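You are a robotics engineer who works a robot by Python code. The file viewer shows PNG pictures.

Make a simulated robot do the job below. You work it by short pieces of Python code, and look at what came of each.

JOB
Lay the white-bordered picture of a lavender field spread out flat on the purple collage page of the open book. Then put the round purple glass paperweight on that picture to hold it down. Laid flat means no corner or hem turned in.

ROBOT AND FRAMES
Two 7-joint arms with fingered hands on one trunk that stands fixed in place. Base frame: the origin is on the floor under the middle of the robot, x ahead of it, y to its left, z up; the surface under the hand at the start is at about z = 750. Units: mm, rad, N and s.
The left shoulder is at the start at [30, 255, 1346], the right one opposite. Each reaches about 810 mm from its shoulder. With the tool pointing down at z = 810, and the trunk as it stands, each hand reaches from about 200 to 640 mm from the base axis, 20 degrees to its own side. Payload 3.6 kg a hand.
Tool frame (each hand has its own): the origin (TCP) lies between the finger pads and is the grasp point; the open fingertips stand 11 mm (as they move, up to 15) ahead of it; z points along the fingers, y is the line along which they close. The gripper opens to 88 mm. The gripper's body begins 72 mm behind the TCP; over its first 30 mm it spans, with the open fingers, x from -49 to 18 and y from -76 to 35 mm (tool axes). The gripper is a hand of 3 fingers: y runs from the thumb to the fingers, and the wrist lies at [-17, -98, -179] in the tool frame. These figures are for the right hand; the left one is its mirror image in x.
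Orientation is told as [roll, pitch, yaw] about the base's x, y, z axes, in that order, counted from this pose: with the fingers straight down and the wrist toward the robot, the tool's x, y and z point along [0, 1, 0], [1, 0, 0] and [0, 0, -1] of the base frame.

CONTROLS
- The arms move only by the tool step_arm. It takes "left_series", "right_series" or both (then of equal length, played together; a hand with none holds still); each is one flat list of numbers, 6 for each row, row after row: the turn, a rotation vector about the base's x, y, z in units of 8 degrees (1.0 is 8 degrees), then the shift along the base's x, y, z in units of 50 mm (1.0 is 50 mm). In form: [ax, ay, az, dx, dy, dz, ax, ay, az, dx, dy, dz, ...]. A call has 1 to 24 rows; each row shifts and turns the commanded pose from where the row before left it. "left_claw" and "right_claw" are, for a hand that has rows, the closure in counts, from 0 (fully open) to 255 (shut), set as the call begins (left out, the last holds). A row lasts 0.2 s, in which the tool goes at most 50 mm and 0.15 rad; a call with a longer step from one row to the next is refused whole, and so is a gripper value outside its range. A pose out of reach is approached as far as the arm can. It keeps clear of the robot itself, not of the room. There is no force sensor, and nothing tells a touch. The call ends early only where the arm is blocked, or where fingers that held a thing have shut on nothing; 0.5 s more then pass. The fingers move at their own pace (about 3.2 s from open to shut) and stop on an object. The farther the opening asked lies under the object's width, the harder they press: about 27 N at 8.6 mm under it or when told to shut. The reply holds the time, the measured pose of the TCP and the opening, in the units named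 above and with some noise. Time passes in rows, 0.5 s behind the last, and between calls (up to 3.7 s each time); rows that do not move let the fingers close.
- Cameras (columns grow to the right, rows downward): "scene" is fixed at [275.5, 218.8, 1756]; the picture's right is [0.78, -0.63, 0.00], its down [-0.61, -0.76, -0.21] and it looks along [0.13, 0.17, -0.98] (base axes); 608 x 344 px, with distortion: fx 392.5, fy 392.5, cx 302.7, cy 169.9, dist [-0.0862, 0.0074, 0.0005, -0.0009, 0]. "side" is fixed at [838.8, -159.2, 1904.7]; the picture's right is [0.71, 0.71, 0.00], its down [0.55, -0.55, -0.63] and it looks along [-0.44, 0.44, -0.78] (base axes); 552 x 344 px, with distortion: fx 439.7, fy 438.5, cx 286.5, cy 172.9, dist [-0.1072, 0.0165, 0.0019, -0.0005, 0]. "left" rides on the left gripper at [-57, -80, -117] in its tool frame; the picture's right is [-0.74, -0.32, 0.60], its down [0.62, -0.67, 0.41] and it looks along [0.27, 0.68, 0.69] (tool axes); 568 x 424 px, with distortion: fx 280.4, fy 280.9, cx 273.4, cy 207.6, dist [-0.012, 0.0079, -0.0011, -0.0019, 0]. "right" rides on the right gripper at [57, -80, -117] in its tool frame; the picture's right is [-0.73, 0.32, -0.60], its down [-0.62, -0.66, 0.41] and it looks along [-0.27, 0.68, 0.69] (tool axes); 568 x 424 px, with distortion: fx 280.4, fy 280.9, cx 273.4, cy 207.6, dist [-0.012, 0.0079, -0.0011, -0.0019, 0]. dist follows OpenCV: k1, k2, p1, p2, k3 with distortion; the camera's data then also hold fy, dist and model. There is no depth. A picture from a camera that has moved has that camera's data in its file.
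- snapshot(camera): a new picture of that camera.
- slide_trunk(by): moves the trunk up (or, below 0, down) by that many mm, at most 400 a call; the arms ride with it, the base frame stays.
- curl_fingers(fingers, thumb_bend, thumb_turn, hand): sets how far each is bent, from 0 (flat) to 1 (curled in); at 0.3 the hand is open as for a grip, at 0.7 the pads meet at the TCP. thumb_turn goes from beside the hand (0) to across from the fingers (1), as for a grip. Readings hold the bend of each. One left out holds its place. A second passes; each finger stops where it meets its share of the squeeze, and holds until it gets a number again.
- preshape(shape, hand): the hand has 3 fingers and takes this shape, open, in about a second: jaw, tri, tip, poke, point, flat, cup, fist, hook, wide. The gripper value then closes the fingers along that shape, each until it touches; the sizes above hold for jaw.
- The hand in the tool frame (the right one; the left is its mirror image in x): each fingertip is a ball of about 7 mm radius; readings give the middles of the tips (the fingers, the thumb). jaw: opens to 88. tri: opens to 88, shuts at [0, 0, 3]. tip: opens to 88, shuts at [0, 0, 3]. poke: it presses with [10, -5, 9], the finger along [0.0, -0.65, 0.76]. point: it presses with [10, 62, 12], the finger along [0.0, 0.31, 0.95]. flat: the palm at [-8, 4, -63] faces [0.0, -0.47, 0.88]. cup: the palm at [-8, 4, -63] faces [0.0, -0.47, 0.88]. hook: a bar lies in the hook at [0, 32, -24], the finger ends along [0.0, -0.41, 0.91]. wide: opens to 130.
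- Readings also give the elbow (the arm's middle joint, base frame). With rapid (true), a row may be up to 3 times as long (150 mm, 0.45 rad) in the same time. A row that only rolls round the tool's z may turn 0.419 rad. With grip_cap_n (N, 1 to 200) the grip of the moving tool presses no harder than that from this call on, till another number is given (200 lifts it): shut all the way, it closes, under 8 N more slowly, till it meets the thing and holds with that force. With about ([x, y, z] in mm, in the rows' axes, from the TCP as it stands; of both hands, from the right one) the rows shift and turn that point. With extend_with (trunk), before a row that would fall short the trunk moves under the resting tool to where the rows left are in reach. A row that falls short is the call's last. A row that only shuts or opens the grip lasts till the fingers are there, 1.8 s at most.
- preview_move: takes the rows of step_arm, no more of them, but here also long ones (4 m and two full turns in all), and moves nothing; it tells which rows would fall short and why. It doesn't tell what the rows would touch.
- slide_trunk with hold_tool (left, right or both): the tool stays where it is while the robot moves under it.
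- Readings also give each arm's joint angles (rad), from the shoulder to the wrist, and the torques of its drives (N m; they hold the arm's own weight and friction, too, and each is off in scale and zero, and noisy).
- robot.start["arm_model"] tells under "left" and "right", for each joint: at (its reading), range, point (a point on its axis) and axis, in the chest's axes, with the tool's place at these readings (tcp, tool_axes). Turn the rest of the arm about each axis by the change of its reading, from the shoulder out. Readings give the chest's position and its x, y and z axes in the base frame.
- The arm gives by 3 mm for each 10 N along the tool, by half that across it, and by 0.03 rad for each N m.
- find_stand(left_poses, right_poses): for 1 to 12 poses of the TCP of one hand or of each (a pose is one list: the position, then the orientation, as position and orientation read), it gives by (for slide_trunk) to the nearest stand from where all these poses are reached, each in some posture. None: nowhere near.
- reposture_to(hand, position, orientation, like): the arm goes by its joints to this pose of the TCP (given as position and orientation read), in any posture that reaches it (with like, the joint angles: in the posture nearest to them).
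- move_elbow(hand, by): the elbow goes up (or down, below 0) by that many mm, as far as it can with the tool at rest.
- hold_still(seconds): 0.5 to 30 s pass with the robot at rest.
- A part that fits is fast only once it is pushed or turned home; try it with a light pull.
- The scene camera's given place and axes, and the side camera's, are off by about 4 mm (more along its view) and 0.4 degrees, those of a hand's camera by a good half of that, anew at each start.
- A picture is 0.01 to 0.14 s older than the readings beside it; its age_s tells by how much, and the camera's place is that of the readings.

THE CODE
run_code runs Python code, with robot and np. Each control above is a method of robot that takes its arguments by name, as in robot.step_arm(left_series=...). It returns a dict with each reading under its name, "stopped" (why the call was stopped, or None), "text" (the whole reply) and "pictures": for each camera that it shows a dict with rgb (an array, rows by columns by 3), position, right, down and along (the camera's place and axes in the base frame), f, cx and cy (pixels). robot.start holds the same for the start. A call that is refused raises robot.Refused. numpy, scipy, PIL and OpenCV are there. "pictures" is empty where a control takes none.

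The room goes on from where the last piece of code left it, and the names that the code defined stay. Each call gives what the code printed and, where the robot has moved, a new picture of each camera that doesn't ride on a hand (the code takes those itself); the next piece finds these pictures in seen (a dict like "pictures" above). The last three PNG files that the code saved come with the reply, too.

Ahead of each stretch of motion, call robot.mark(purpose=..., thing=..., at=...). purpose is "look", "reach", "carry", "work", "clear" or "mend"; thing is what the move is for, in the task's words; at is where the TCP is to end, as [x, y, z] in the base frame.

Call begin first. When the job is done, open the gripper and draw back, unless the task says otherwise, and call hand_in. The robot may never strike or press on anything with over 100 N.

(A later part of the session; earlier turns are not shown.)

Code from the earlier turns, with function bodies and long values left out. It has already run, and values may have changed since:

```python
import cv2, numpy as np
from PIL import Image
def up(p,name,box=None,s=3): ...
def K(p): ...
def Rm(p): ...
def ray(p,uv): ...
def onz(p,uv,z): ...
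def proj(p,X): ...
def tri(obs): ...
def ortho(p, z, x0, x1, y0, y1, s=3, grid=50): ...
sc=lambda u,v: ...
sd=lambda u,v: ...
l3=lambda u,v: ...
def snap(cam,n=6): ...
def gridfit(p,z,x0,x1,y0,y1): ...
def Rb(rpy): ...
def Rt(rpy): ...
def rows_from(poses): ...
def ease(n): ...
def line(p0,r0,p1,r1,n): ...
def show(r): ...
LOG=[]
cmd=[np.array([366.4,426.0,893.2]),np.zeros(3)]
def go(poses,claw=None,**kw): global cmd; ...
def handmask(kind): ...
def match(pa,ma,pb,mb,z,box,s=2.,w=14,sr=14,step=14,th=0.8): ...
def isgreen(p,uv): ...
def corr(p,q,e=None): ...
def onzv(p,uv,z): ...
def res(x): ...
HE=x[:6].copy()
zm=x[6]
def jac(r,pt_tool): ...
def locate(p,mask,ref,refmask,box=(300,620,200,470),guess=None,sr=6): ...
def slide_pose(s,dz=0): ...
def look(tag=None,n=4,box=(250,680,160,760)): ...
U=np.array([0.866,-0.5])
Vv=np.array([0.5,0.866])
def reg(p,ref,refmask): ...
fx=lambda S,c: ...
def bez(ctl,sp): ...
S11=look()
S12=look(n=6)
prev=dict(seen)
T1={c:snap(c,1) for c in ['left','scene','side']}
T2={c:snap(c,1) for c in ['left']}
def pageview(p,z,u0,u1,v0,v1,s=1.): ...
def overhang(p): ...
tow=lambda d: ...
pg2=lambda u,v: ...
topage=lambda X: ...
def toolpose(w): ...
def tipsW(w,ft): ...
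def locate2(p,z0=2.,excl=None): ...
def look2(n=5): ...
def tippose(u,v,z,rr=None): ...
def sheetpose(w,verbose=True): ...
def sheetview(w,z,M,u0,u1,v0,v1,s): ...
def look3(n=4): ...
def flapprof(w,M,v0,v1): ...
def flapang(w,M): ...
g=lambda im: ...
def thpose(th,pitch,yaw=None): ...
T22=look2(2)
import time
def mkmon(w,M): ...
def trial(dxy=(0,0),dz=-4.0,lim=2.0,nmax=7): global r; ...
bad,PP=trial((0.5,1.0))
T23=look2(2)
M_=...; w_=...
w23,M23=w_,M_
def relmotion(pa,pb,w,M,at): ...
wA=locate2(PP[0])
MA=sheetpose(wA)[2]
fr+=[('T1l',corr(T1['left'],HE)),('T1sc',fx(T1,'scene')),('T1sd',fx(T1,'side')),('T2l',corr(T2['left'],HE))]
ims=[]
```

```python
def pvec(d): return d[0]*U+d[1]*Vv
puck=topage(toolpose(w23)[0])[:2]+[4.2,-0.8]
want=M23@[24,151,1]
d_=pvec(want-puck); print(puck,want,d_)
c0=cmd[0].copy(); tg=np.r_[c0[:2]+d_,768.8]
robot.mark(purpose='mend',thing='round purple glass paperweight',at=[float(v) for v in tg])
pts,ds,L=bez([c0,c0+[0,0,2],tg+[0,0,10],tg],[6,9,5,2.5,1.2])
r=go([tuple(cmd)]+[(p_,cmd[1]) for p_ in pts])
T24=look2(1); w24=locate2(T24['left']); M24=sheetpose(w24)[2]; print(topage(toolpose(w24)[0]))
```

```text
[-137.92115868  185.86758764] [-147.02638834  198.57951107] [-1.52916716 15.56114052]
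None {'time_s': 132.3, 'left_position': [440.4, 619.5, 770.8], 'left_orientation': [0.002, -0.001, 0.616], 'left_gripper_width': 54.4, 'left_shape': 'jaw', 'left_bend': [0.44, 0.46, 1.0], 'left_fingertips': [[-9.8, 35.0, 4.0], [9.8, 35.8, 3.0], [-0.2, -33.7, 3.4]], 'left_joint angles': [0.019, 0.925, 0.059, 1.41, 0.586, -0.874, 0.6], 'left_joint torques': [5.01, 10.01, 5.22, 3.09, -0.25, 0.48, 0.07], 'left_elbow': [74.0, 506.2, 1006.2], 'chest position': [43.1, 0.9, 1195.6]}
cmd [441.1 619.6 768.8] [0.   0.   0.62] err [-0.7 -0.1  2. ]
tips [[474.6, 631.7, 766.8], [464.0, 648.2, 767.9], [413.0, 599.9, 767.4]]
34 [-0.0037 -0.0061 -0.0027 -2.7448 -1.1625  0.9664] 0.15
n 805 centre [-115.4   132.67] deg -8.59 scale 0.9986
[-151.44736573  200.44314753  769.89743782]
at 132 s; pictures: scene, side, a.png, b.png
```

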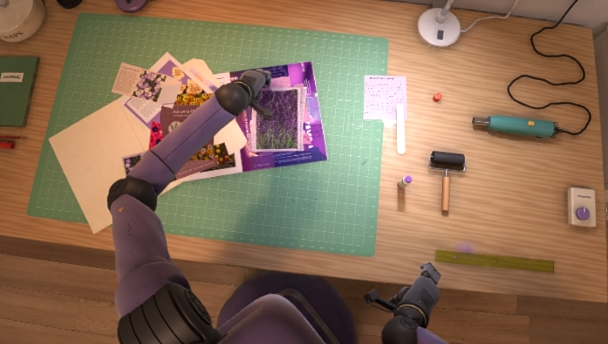

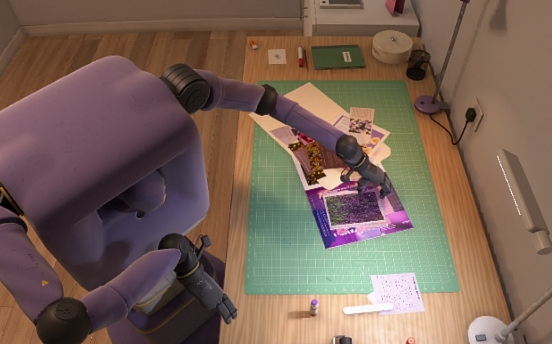

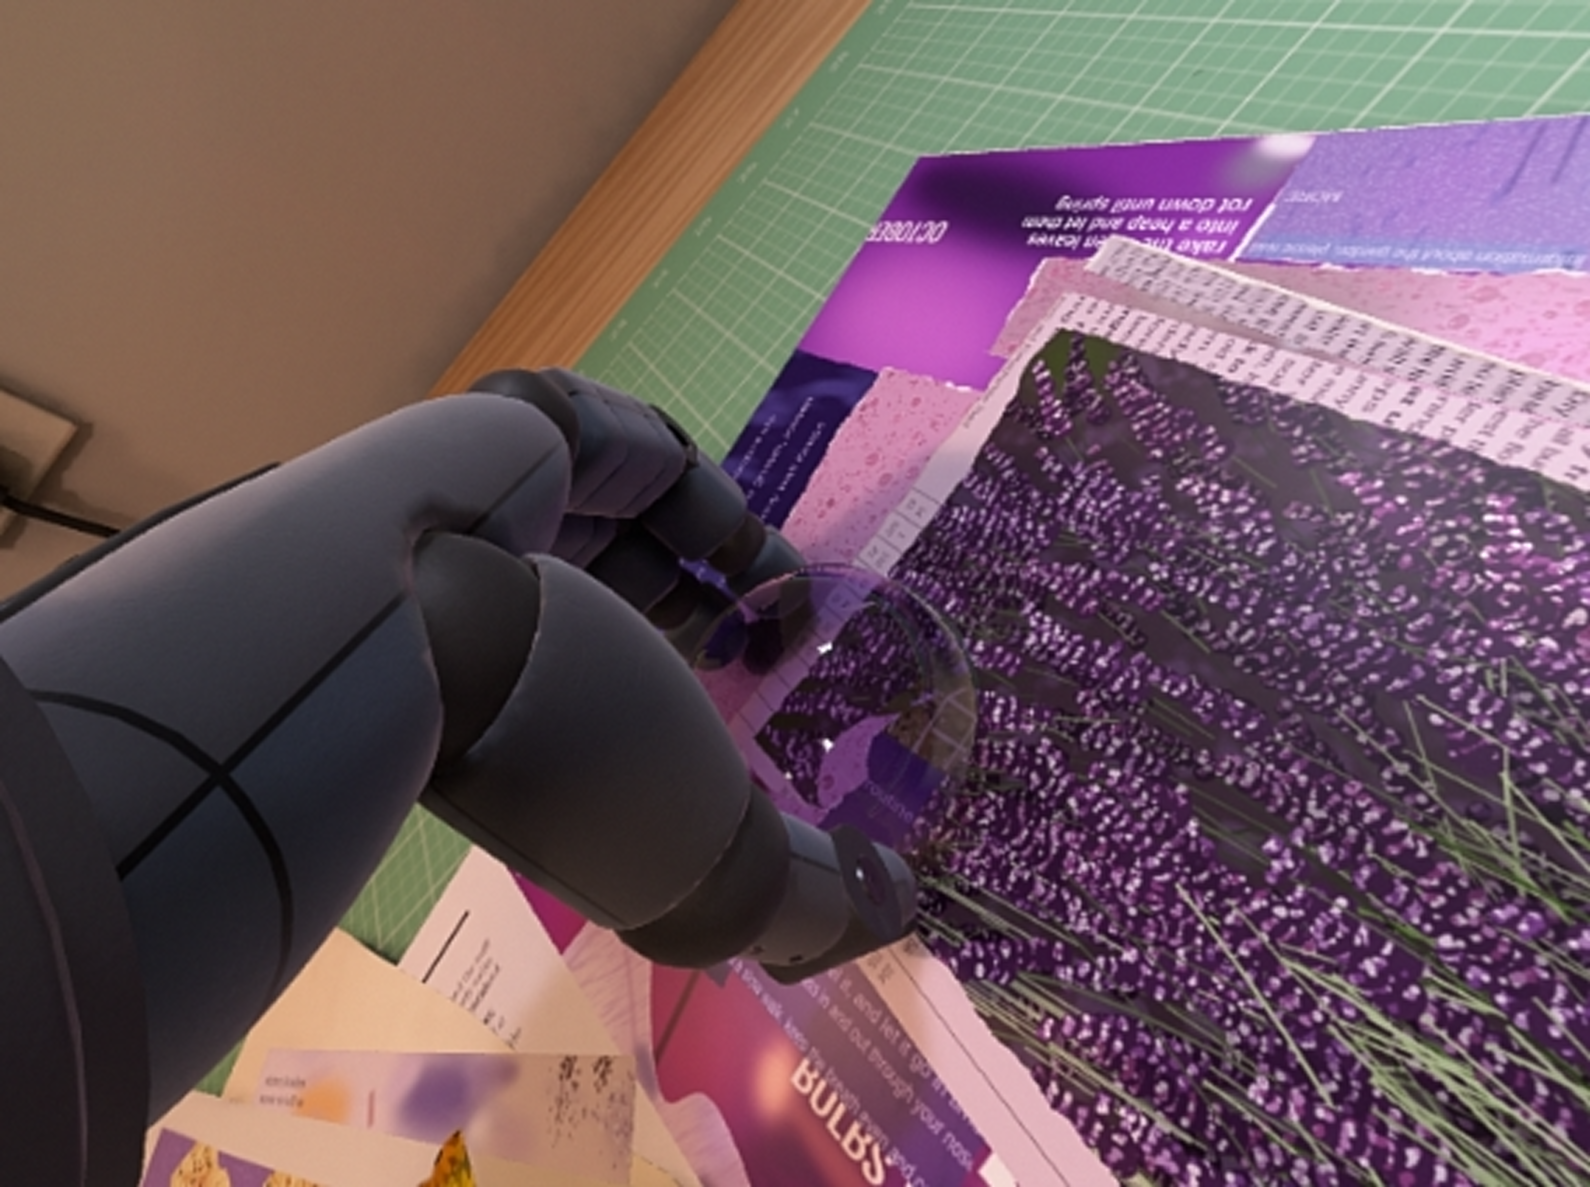

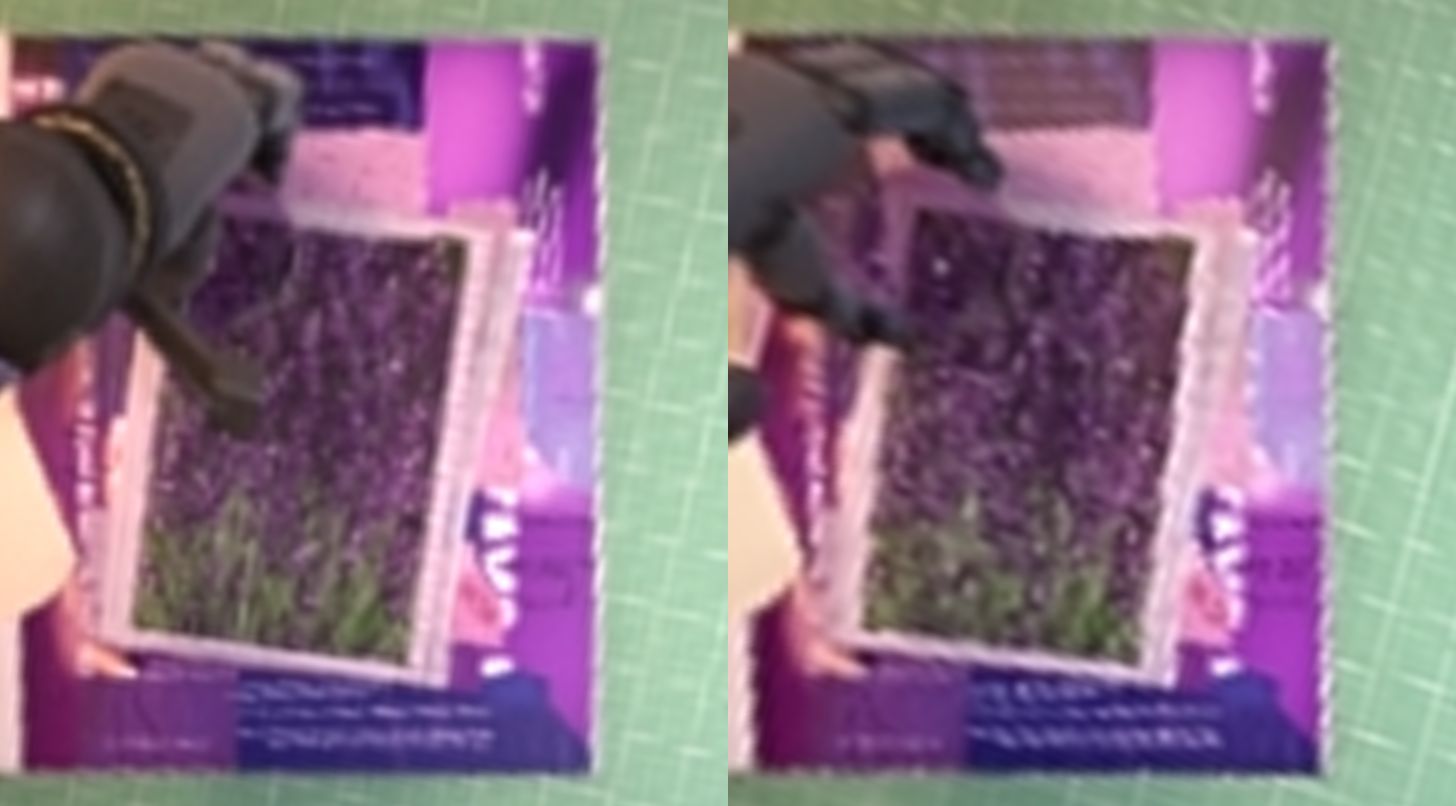

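```python
def mkmon2(w,M,at):
    Mi=cv2.invertAffineTransform(M)
    g0=cv2.cvtColor(w['rgb'],cv2.COLOR_RGB2GRAY)
    mask=np.zeros(g0.shape,np.uint8); mask[:,360:]=255; mask[:170,310:]=255; mask[390:,215:]=255; mask[290:395,200:385]=0
    P0=cv2.goodFeaturesToTrack(g0,2500,0.001,5,mask=mask).reshape(-1,2)
    Q0=np.array([topage(onz(w,p,zm+3.6))[:2] for p in P0]).astype(np.float32)
    H0,_=cv2.findHomography(P0[Q0[:,0]<100],Q0[Q0[:,0]<100]); Q0=cv2.perspectiveTransform(P0[None],H0)[0]
    S=Q0@Mi[:,:2].T+Mi[:,2]
    ons=(S[:,0]>8)&(S[:,0]<115)&(S[:,1]>8)&(S[:,1]<168)
    off=((S[:,0]<-10)|(S[:,0]>165)|(S[:,1]>195))&(Q0[:,0]<150)&(Q0[:,1]<400)
    k=ons|off;P0,Q0,ons,off=P0[k],Q0[k],ons[k],off[k]
    state={'g':P0.copy()}
    def mon(p):
        g1=cv2.cvtColor(p['rgb'],cv2.COLOR_RGB2GRAY)
        P1,st,_=cv2.calcOpticalFlowPyrLK(g0,g1,P0,state['g'].copy(),winSize=(13,13),maxLevel=3,flags=cv2.OPTFLOW_USE_INITIAL_FLOW);st=st.ravel()>0
        Q1=cv2.perspectiveTransform(P1[None],H0)[0]
        Hh,inl=cv2.findHomography(Q1[off&st],Q0[off&st],cv2.RANSAC,0.6)
        Q1c=cv2.perspectiveTransform(Q1[None],Hh)[0]
        A,i2=cv2.estimateAffinePartial2D(Q0[ons&st],Q1c[ons&st],ransacReprojThreshold=0.6)
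        g=P0.copy(); g[ons]=cv2.perspectiveTransform((Q0[ons]@A[:,:2].T+A[:,2]).astype(np.float32)[None],np.linalg.inv(Hh@H0))[0]; state['g']=g
        return np.r_[A@np.r_[at,1]-at,np.degrees(np.arctan2(A[1,0],A[0,0])),i2.sum()]
    return mon
puck=topage(toolpose(w24)[0])[:2]+[4.6,-0.8]; print(cv2.invertAffineTransform(M24)@np.r_[puck,1])
m_=mkmon2(wA,MA,np.array([-142,187.]));t0_=time.time();print(m_(PP[1]),time.time()-t0_)
mon=mkmon2(w24,M24,puck); print(mon(robot.snapshot(camera='left')['pictures']['left']))
```

```text
[ 24.84510847 150.61466501]
[  0.7102248    0.72288323  -0.0807103  983.        ] 0.009804248809814453
[ -0.00119541   0.02431441  -0.01223675 972.        ]
at 132 s; pictures: none, as the robot has not moved
```

```python
def release(off,nmax=14,lim=4.5,claw=30):
    global r
    robot.mark(purpose='clear',thing='round purple glass paperweight',at=[float(v) for v in cmd[0]])
    r=go([tuple(cmd)]*2,claw=claw)
    pics=[];D=[];bad=False
    for i in range(nmax):
        p=robot.snapshot(camera='left')['pictures']['left']; pics.append(p); D.append(mon(p)); print(i,D[-1].round(2).tolist())
        if i>=2 and (np.linalg.norm(D[-1][:2])>lim or abs(D[-1][2])>5) and (np.linalg.norm((D[-1]-D[-3])[:2])>0.5 or abs(D[-1][2]-D[-3][2])>0.6): bad=True;break
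    if bad:
        v=(D[-1]-D[-3])[:2]/0.6
        sh=np.array(off)+D[-1][:2]+v*1.0
        tg=cmd[0]+np.r_[pvec(sh),0]
        robot.mark(purpose='mend',thing='round purple glass paperweight',at=[float(v) for v in tg])
        r=go([tuple(cmd)]+line(cmd[0],cmd[1],tg,cmd[1],3)[-3:]+[(tg,cmd[1])]*3,claw=255)
        p=robot.snapshot(camera='left')['pictures']['left']; pics.append(p)
    return bad,pics,np.array(D)
bad,PQ,DQ=release([4.6,-0.8])
print(bad)
up(np.vstack([np.hstack([PQ[0]['rgb'],PQ[1]['rgb']]),np.hstack([PQ[-2]['rgb'],PQ[-1]['rgb']])]),'a.png',None,1.6)
```

```text
None {'time_s': 133.3, 'left_position': [440.3, 618.1, 769.5], 'left_orientation': [0.002, 0.001, 0.616], 'left_gripper_width': 77.4, 'left_shape': 'jaw', 'left_bend': [0.35, 0.36, 0.98], 'left_fingertips': [[-9.9, 46.2, 4.0], [9.9, 46.0, 4.4], [0.1, -46.8, 1.8]], 'left_joint angles': [0.019, 0.925, 0.059, 1.41, 0.585, -0.873, 0.6], 'left_joint torques': [4.98, 10.18, 5.49, 3.28, -0.19, 0.35, 0.03], 'left_elbow': [73.5, 504.6, 1007.0], 'chest position': [43.1, 0.9, 1195.6]}
cmd [441.1 619.6 768.8] [0.   0.   0.62] err [-0.8 -1.5  0.7]
tips [[483.7, 636.7, 765.4], [472.1, 652.8, 765.1], [402.0, 591.1, 767.7]]
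0 [1.21, 0.37, -0.32, 957.0]
1 [2.23, 0.58, -0.56, 951.0]
2 [2.9, 0.56, -0.92, 958.0]
3 [3.51, 0.62, -1.33, 711.0]
4 [4.92, 0.89, -1.64, 951.0]
None {'time_s': 136.6, 'left_position': [450.9, 614.3, 770.0], 'left_orientation': [0.002, -0.001, 0.616], 'left_gripper_width': 57.9, 'left_shape': 'jaw', 'left_bend': [0.41, 0.47, 1.0], 'left_fingertips': [[-10.1, 38.7, 3.4], [10.5, 39.0, 3.8], [0.2, -33.1, 2.1]], 'left_joint angles': [0.073, 0.908, 0.028, 1.391, 0.565, -0.888, 0.599], 'left_joint torques': [5.56, 10.66, 5.22, 3.12, -0.17, 0.24, 0.03], 'left_elbow': [83.7, 499.2, 1003.8], 'chest position': [43.2, 0.9, 1195.6]}
cmd [452.6 613.7 768.8] [0.   0.   0.62] err [-1.7  0.6  1.2]
tips [[488.3, 628.4, 766.6], [476.7, 645.4, 766.3], [423.8, 595.3, 767.9]]
True
at 137 s; pictures: scene, side, a.png
```

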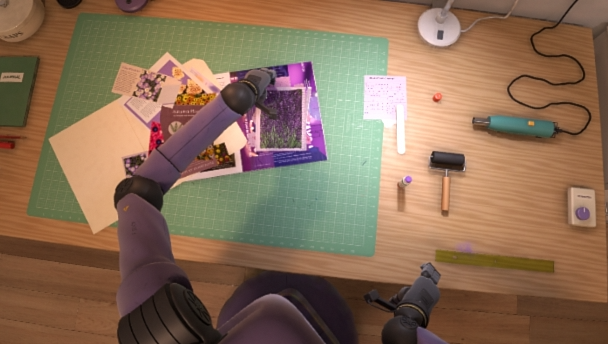

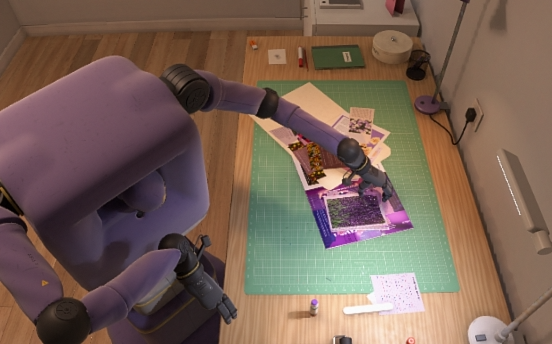

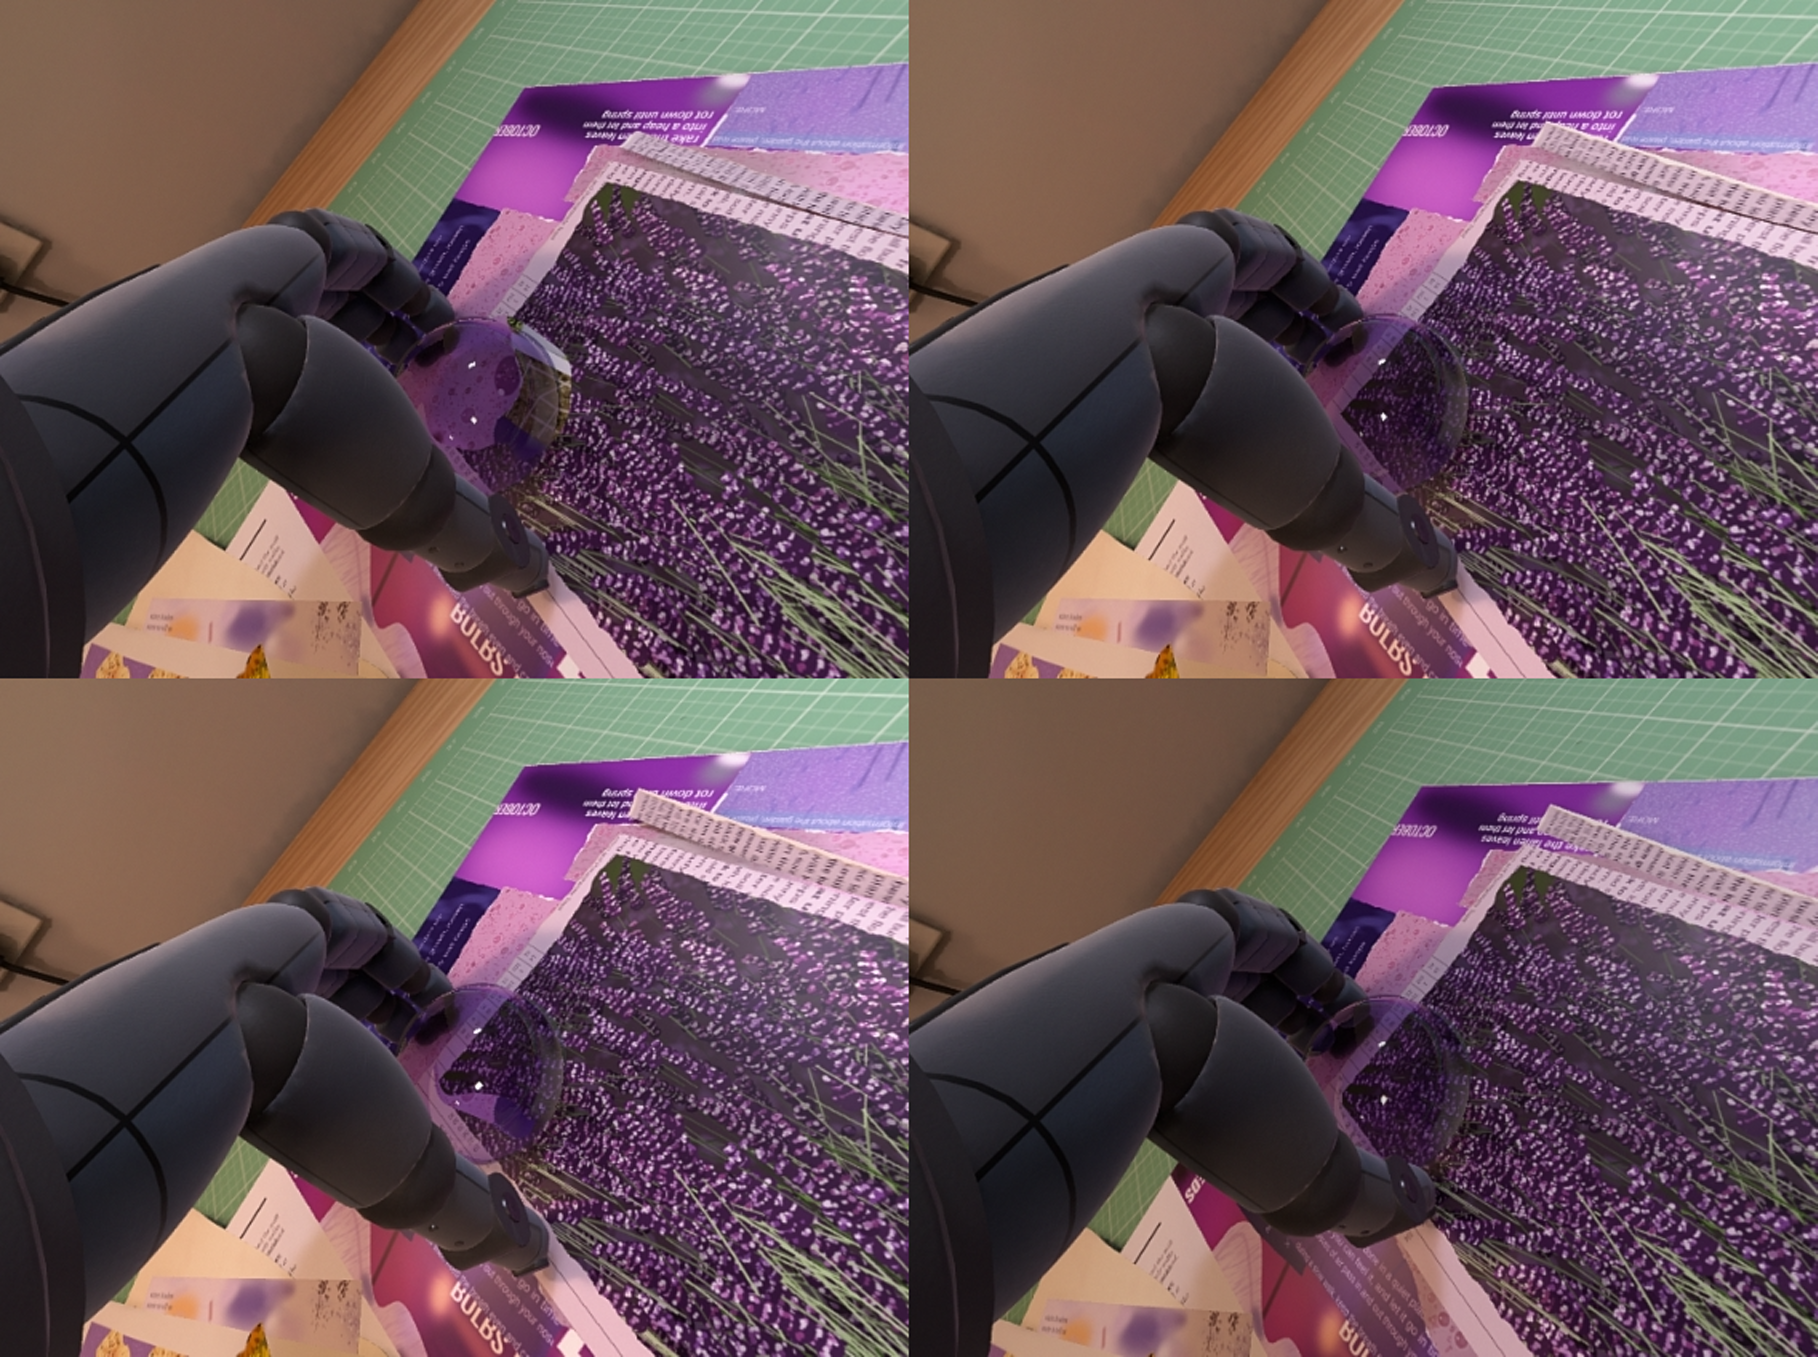

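```python
T25=look2(1)
w25=locate2(T25['left']); M25=sheetpose(w25)[2]; print(topage(toolpose(w25)[0]))
w_=locate2(PQ[-1]); sheetpose(w_)
p2=robot.snapshot(camera='left')['pictures']['left']
print(mkmon2(w25,M25,M25@[25,151,1])(p2))
for s_ in ((0,0),(0,175),(145,179),(135,0)): print(s_,(M25@np.r_[s_,1]).round(1))
up(np.hstack([p['rgb'][170:330,240:380] for p in PQ[:5]]),'c.png',None,2.7)
```

```text
14 [-0.0225 -0.0208 -0.007  -3.6314  2.7331 -0.0843] 0.22
n 703 centre [-101.48  134.27] deg -7.53 scale 0.9991
[-139.34277768  202.31162061  767.24917352]
13 [ 0.006  -0.0152  0.0036 -2.5817 -2.8789 -1.5341] 0.1
n 755 centre [-104.95  131.96] deg -9.88 scale 0.9844
[  0.1459291   -0.037057     0.07765119 789.        ]
(0, 0) [-178.5   54.8]
(0, 175) [-155.6  228.1]
(145, 179) [-11.5 213.1]
(135, 0) [-44.8  37.1]
at 138 s; pictures: a.png, b.png, c.png
```

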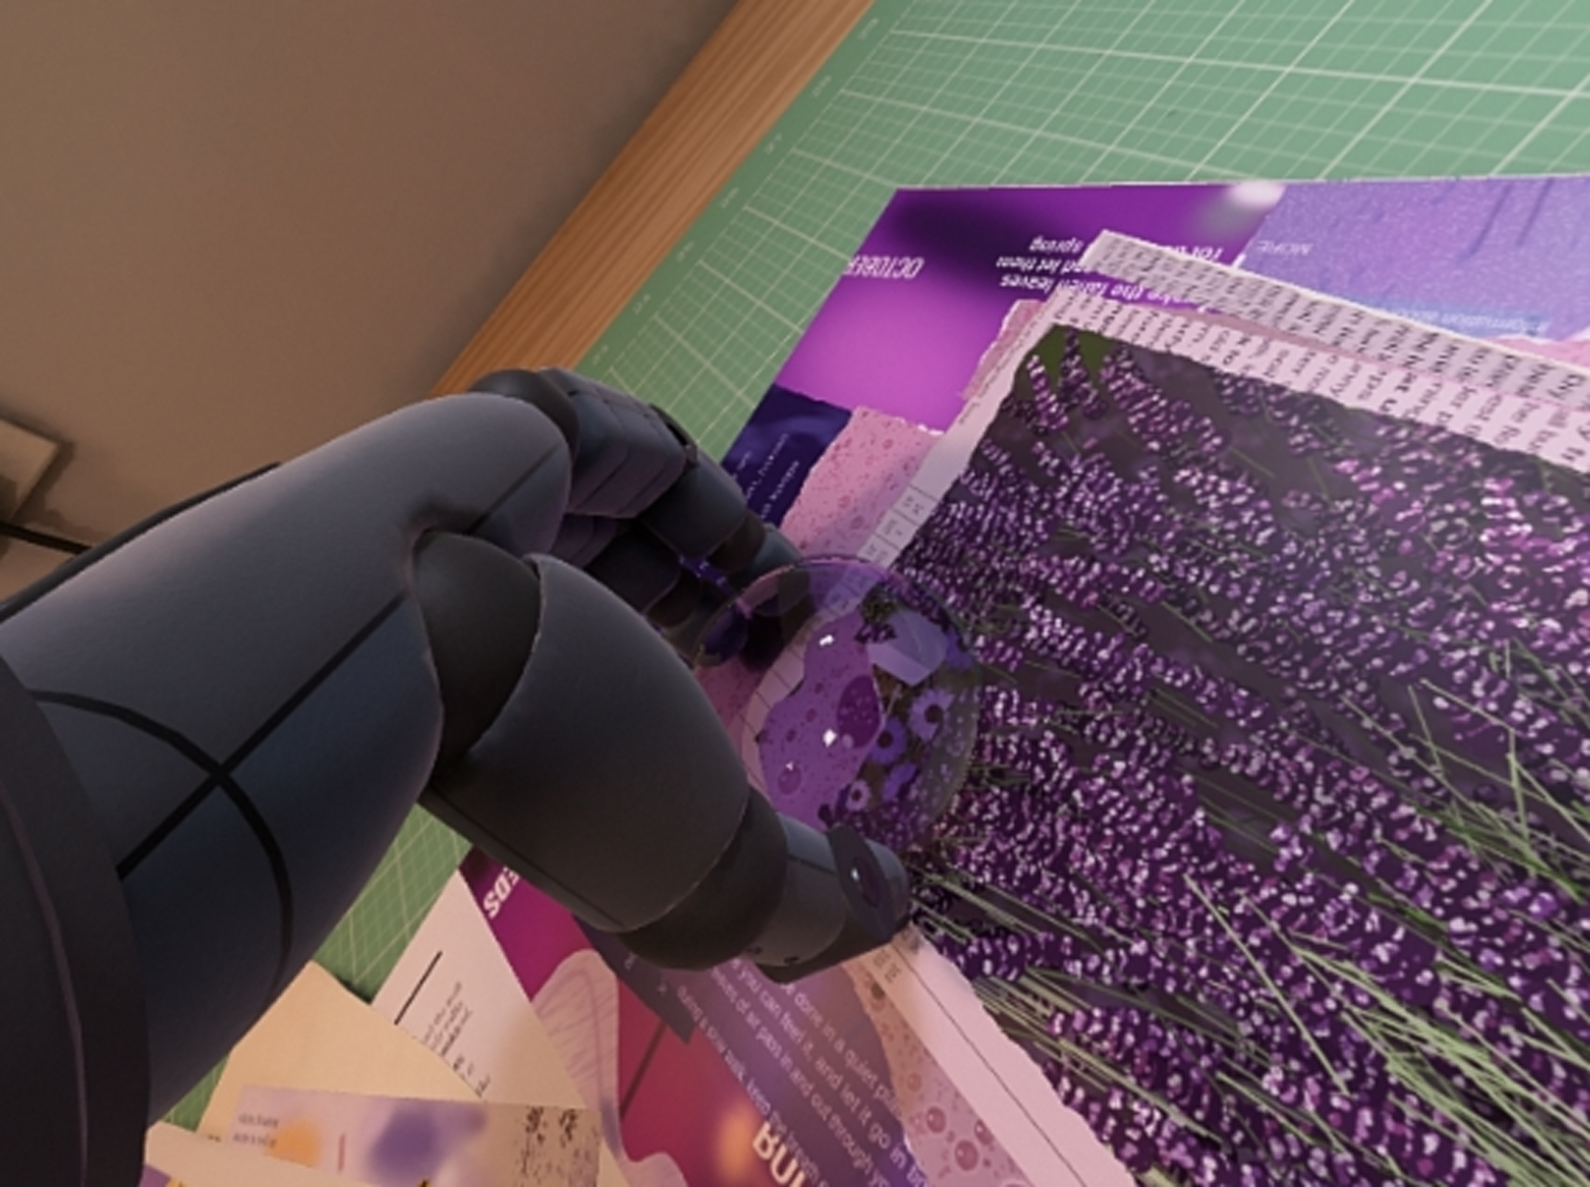

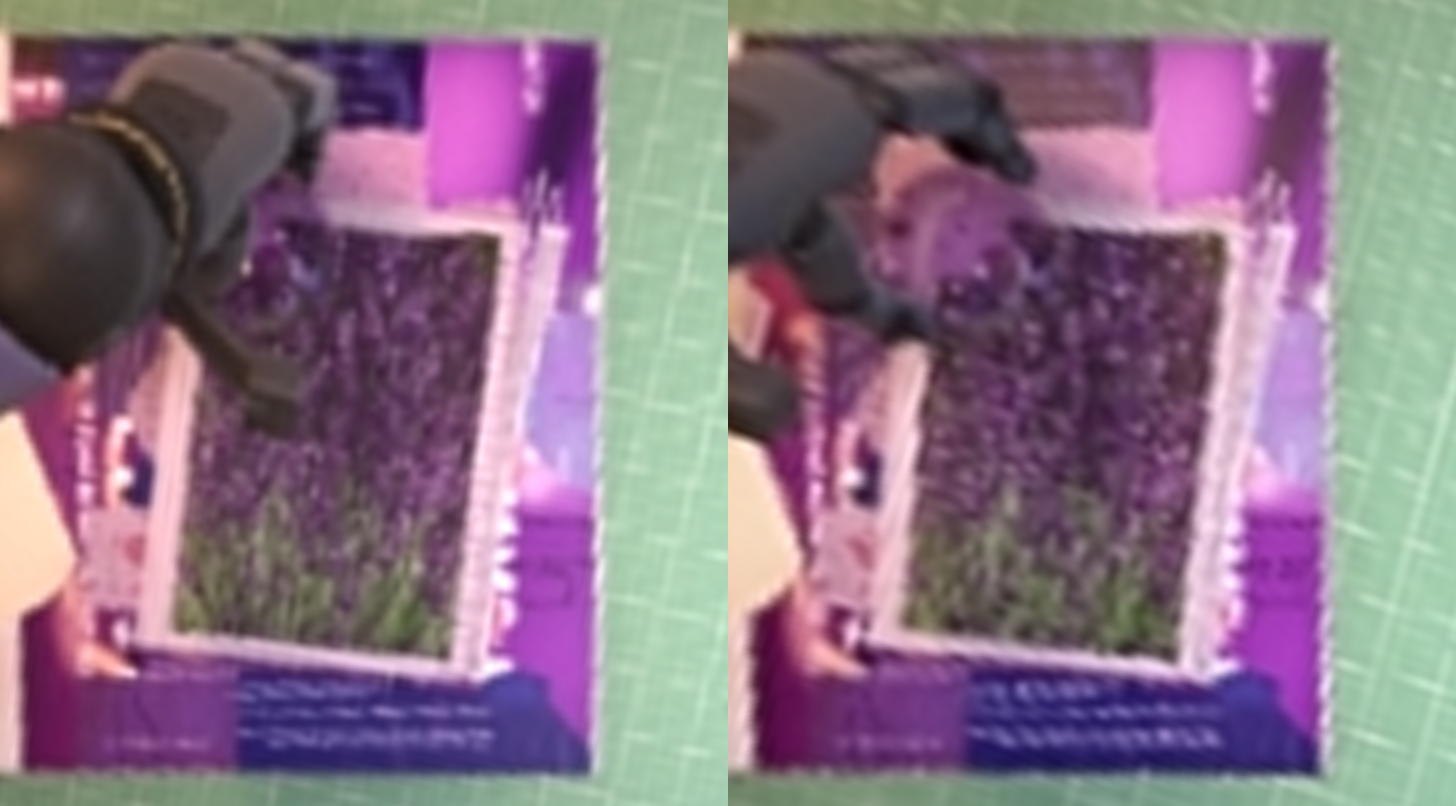

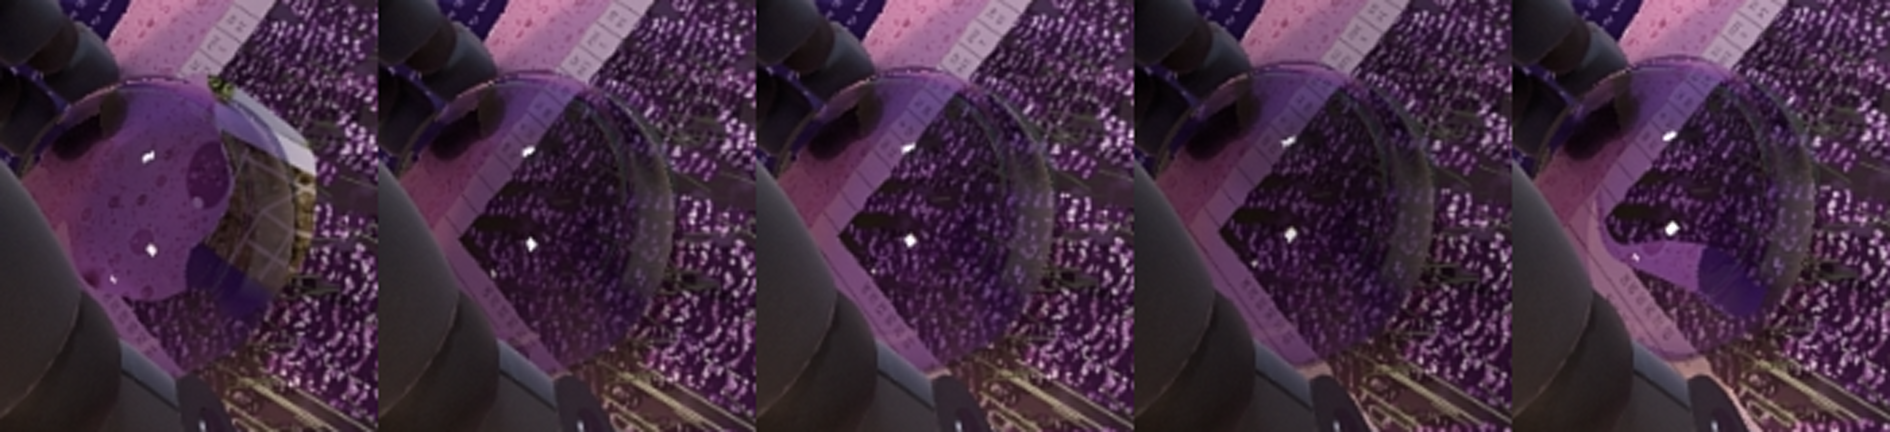

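```python
mon=mkmon2(w25,M25,M25@[25,151,1])
for i in range(2): print(mon(robot.snapshot(camera='left')['pictures']['left']).round(2))
c0=cmd[0].copy(); tg=c0+np.r_[pvec([-27,0]),0]; r1=cmd[1]+[0,0,0.11]
robot.mark(purpose='mend',thing='white-bordered picture of a lavender field',at=[float(v) for v in tg+[0,0,6]])
r=go([tuple(cmd)]+line(c0,cmd[1],tg,r1,8)[-8:]+[(tg+[0,0,2],r1),(tg+[0,0,6.5],r1)])
T26=look2(1); w26=locate2(T26['left']); M26=sheetpose(w26)[2]; print(topage(toolpose(w26)[0]))
for s_ in ((0,0),(0,175),(145,179),(135,0)): print(s_,(M26@np.r_[s_,1]).round(1))
```

```text
[ -0.04  -0.01  -0.   983.  ]
[  0.09  -0.07   0.01 983.  ]
None {'time_s': 140.3, 'left_position': [427.9, 627.5, 775.6], 'left_orientation': [0.0, 0.0, 0.73], 'left_gripper_width': 51.4, 'left_shape': 'jaw', 'left_bend': [0.43, 0.5, 1.0], 'left_fingertips': [[-10.0, 36.8, 3.3], [9.6, 37.0, 3.6], [0.4, -32.2, 2.2]], 'left_joint angles': [-0.024, 0.909, 0.119, 1.457, 0.51, -0.942, 0.719], 'left_joint torques': [5.39, 11.55, 6.26, 3.85, -0.37, 0.42, 0.09], 'left_elbow': [65.7, 502.0, 1002.1], 'chest position': [43.3, 1.1, 1195.6]}
cmd [429.2 627.2 775.3] [0.   0.   0.73] err [-1.3  0.3  0.3]
tips [[462.0, 644.6, 772.3], [449.1, 659.3, 772.0], [403.6, 606.3, 773.4]]
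Traceback (most recent call last):
  File "code65", line 6, in <module>
    T26=look2(1); w26=locate2(T26['left']); M26=sheetpose(w26)[2]; print(topage(toolpose(w26)[0]))
                      ~~~~~~~^^^^^^^^^^^^^
  File "code28", line 21, in locate2
    so=optimize.least_squares(lambda e:(proj(corr(p,HE,e),Xa)-ub).ravel(),g,loss='cauchy',f_scale=0.4,x_scale='jac');g=so.x
  File "code28", line 21, in <lambda>
    so=optimize.least_squares(lambda e:(proj(corr(p,HE,e),Xa)-ub).ravel(),g,loss='cauchy',f_scale=0.4,x_scale='jac');g=so.x
                                        ~~~~^^^^^^^^^^^^^^^^^
  File "code3", line 10, in proj
    X=np.atleast_2d(np.array(X,float)); c=(X-p['position'])@Rm(p).T
                                           ~^~~~~~~~~~~~~~
ValueError: operands could not be broadcast together with shapes (1,0) (3,)
at 140 s; pictures: scene, side, a.png, b.png
```

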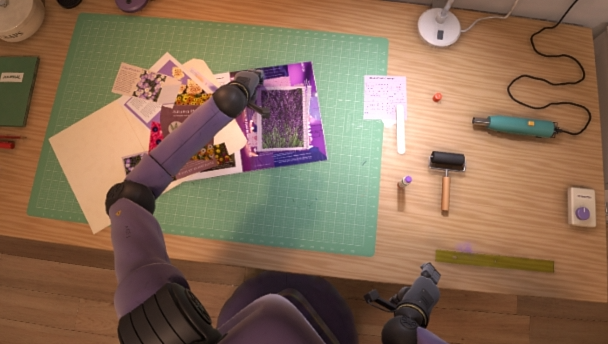

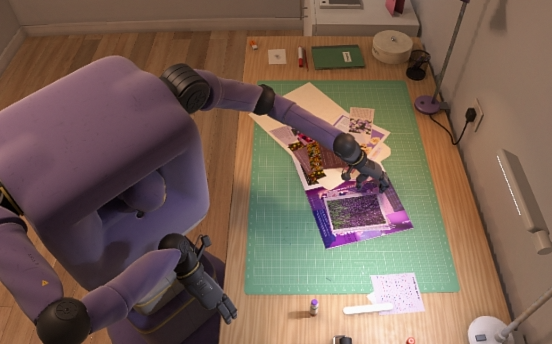

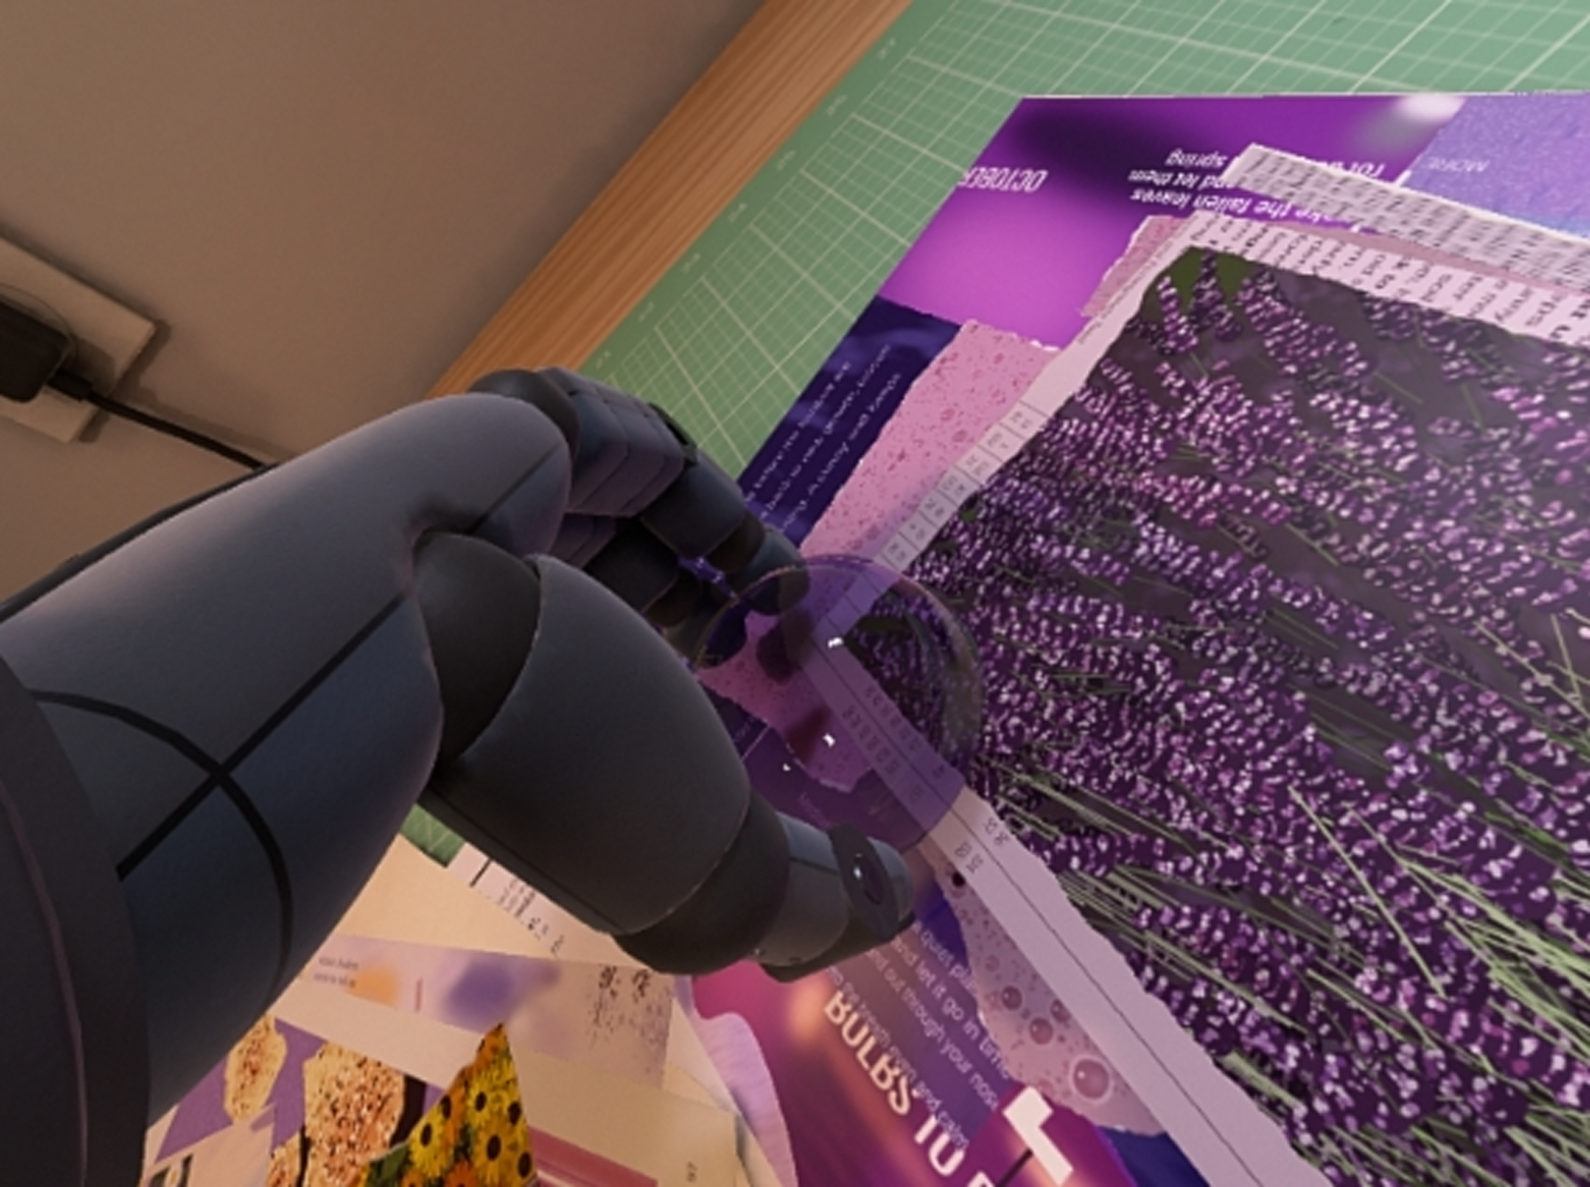

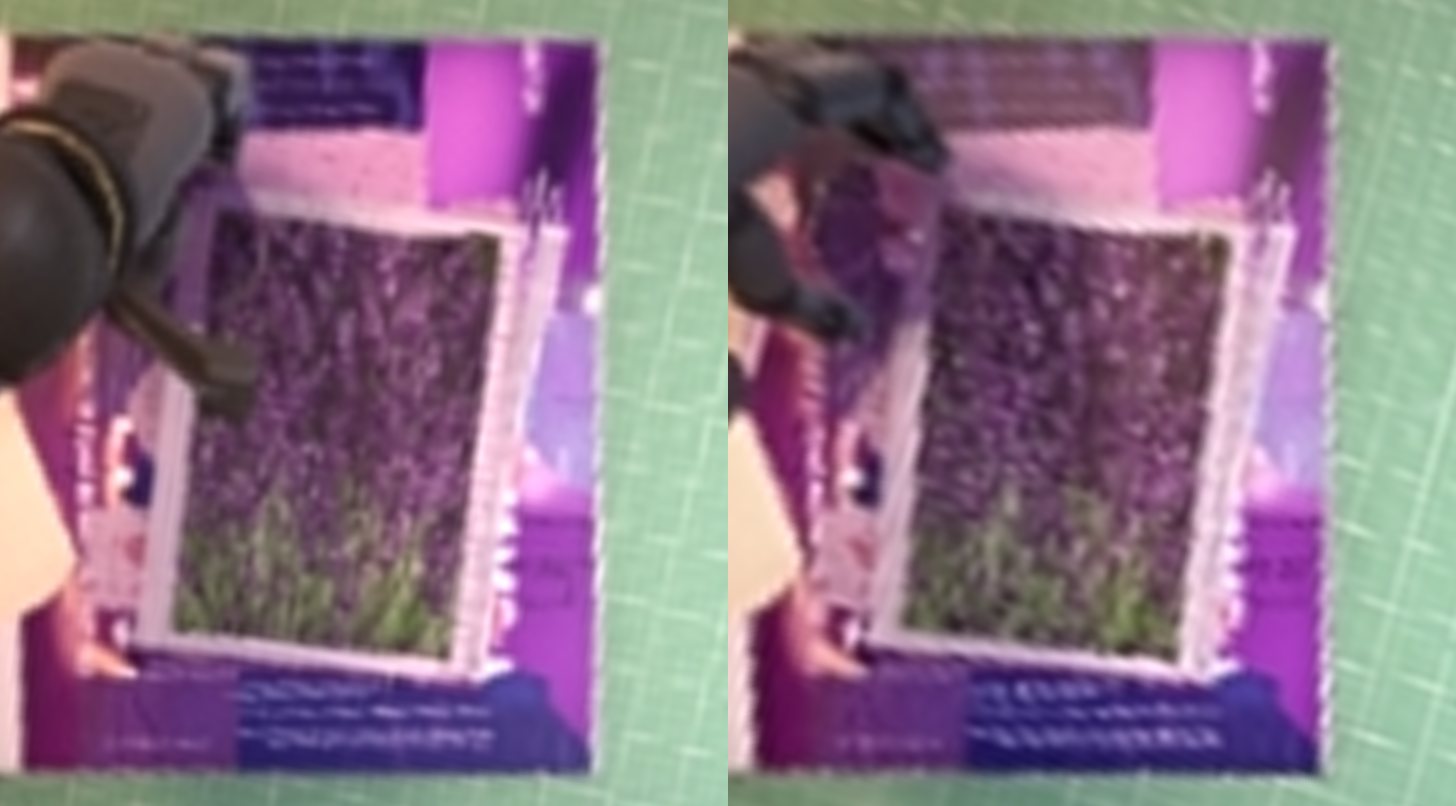

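```python
for i in (18,19): print(LOG[i]['left_position'],LOG[i]['left_orientation'],LOG[i]['left_fingertips'],LOG[i]['left_joint torques'],LOG[i]['left_elbow'])
for l in LOG[-13:]: print(l['time_s'],l['left_position'],l['left_gripper_width'],l['left_joint torques'])
yw=-0.62; r1=np.array([0,0,yw])
spot=M25@[40,89,1]; print(spot)
offb=(Rt(r1)@np.array([-5,2.3,0]))[:2]; print(offb)
c0=cmd[0].copy(); r0=cmd[1].copy()
tg=np.r_[pg2(*spot)-offb+[2,2.5],770.0]
pts,ds,L=bez([c0,c0+[0,0,10],tg+[0,0,20],tg],[3,6,8,9,9,9,9,9,8,6,4,2,1])
sy=np.minimum(1,np.cumsum([4,8,10.5,10.5,10.5,10.5,10.5,10.5,10.5,9,5.5,0,0])/100)
poses=[tuple(cmd)]+[(p_,r0+(r1-r0)*d_) for p_,d_ in zip(pts,sy)]
print(L,[p_.round(0).tolist() for p_ in pts])
print(robot.preview_move(left_series=rows_from(poses+[(tg+np.r_[pvec([-24,3]),-3],r1+[0,0,0.13])]))['text'])
```

```text
[509.3, 503.0, 773.2] [0.001, -0.003, -0.42] [[-9.8, 17.0, 2.9], [9.8, 16.8, 2.9], [0.7, -17.7, 2.7]] [9.74, 7.93, 3.63, 3.11, 0.24, 0.26, 0.07] [164.7, 463.4, 1043.4]
[433.6, 546.2, 768.2] [0.004, 0.0, -0.453] [[-10.4, 18.1, 2.6], [10.2, 17.5, 2.6], [0.7, -18.6, 2.0]] [3.76, 9.35, 3.4, 1.32, -0.1, -0.07, -0.09] [100.1, 495.9, 1047.7]
117.7 [476.0, 595.5, 782.5] 65.7 [8.19, 10.06, 4.41, 2.7, 0.5, 0.04, 0.01]
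120.1 [430.2, 316.8, 810.2] 82.9 [5.15, 5.28, 3.86, 4.56, -0.35, 0.24, 0.04]
121.5 [431.2, 315.5, 765.9] 78.8 [4.69, 4.77, 3.75, 4.48, -0.37, 0.34, 0.07]
123.3 [431.2, 315.6, 766.3] 53.6 [5.08, 5.42, 3.44, 4.14, -0.13, 0.21, 0.03]
126.0 [440.7, 603.1, 774.1] 53.1 [5.96, 10.37, 5.81, 3.79, -0.29, 0.56, 0.07]
126.9 [442.8, 603.7, 770.8] 53.1 [4.96, 10.58, 5.55, 2.66, -0.18, 0.34, -0.02]
127.8 [442.3, 604.1, 770.3] 72.4 [5.06, 9.86, 5.27, 3.33, -0.22, 0.32, 0.04]
130.2 [442.5, 604.0, 770.5] 54.3 [5.49, 10.06, 5.27, 2.8, -0.13, 0.18, -0.02]
131.1 [441.5, 602.9, 774.2] 54.3 [5.9, 11.06, 6.08, 3.82, -0.23, 0.48, 0.07]
132.3 [440.4, 619.5, 770.8] 54.4 [5.01, 10.01, 5.22, 3.09, -0.25, 0.48, 0.07]
133.3 [440.3, 618.1, 769.5] 77.4 [4.98, 10.18, 5.49, 3.28, -0.19, 0.35, 0.03]
136.6 [450.9, 614.3, 770.0] 57.9 [5.56, 10.66, 5.22, 3.12, -0.17, 0.24, 0.03]
140.3 [427.9, 627.5, 775.6] 51.4 [5.39, 11.55, 6.26, 3.85, -0.37, 0.42, 0.09]
[-127.23402628  137.67188967]
[-1.03325535 -5.40577315]
77.74810290160272 [[429.0, 626.0, 778.0], [430.0, 621.0, 780.0], [430.0, 614.0, 782.0], [430.0, 605.0, 783.0], [431.0, 597.0, 784.0], [431.0, 588.0, 784.0], [432.0, 580.0, 783.0], [432.0, 572.0, 782.0], [432.0, 565.0, 779.0], [433.0, 560.0, 776.0], [433.0, 558.0, 773.0], [433.0, 558.0, 771.0], [433.0, 558.0, 770.0]]
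every row is in reach
left fingertips at the last pose, as now bent (base frame): [[440.0, 546.0, 765.0], [450.0, 563.0, 765.0], [384.0, 587.0, 766.0]]
at 140 s; pictures: scene, side
```

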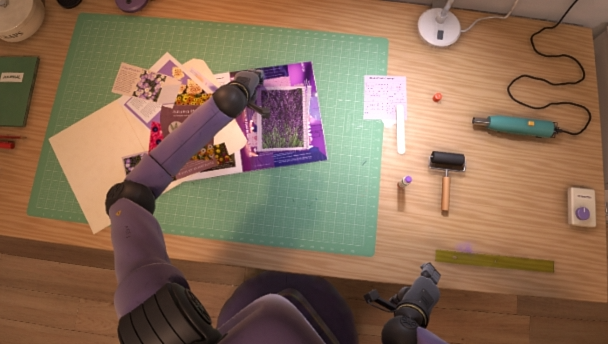

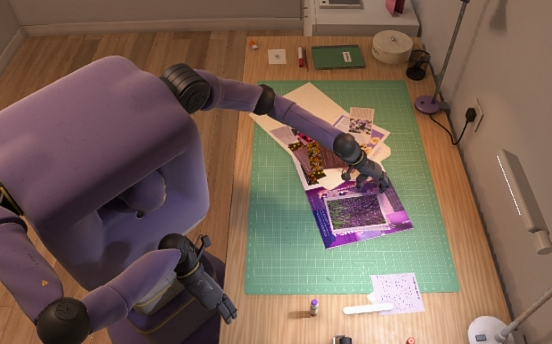

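```python
robot.mark(purpose='mend',thing='round purple glass paperweight',at=[float(v) for v in tg])
r=go(poses)
T27=look2(1)
try:
    w27=locate2(T27['left']); M27=sheetpose(w27)[2]; print(topage(toolpose(w27)[0]))
except Exception as e: print(e)
```

```text
None {'time_s': 143.2, 'left_position': [432.4, 556.7, 769.4], 'left_orientation': [-0.002, -0.001, -0.619], 'left_gripper_width': 51.4, 'left_shape': 'jaw', 'left_bend': [0.43, 0.5, 1.0], 'left_fingertips': [[-10.0, 36.8, 3.3], [9.6, 37.0, 3.6], [0.4, -32.2, 2.2]], 'left_joint angles': [0.187, 1.012, -0.105, 1.15, 1.66, -1.018, -1.164], 'left_joint torques': [6.78, 11.27, 5.58, 2.91, 0.55, 0.22, 0.12], 'left_elbow': [101.5, 517.6, 1028.5], 'chest position': [43.3, 1.1, 1195.5]}
cmd [432.7 557.7 770. ] [ 0.    0.   -0.62] err [-0.3 -1.  -0.6]
tips [[456.6, 527.2, 766.2], [468.1, 543.0, 765.8], [406.4, 575.7, 767.2]]
310 [-0.0012 -0.0026 -0.0016 -0.1675 -1.378   1.3153] 0.09
n 1277 centre [-101.29  132.98] deg -7.24 scale 0.9977
[-127.87036325  143.7046394   771.57346491]
at 143 s; pictures: scene, side, a.png, b.png
```

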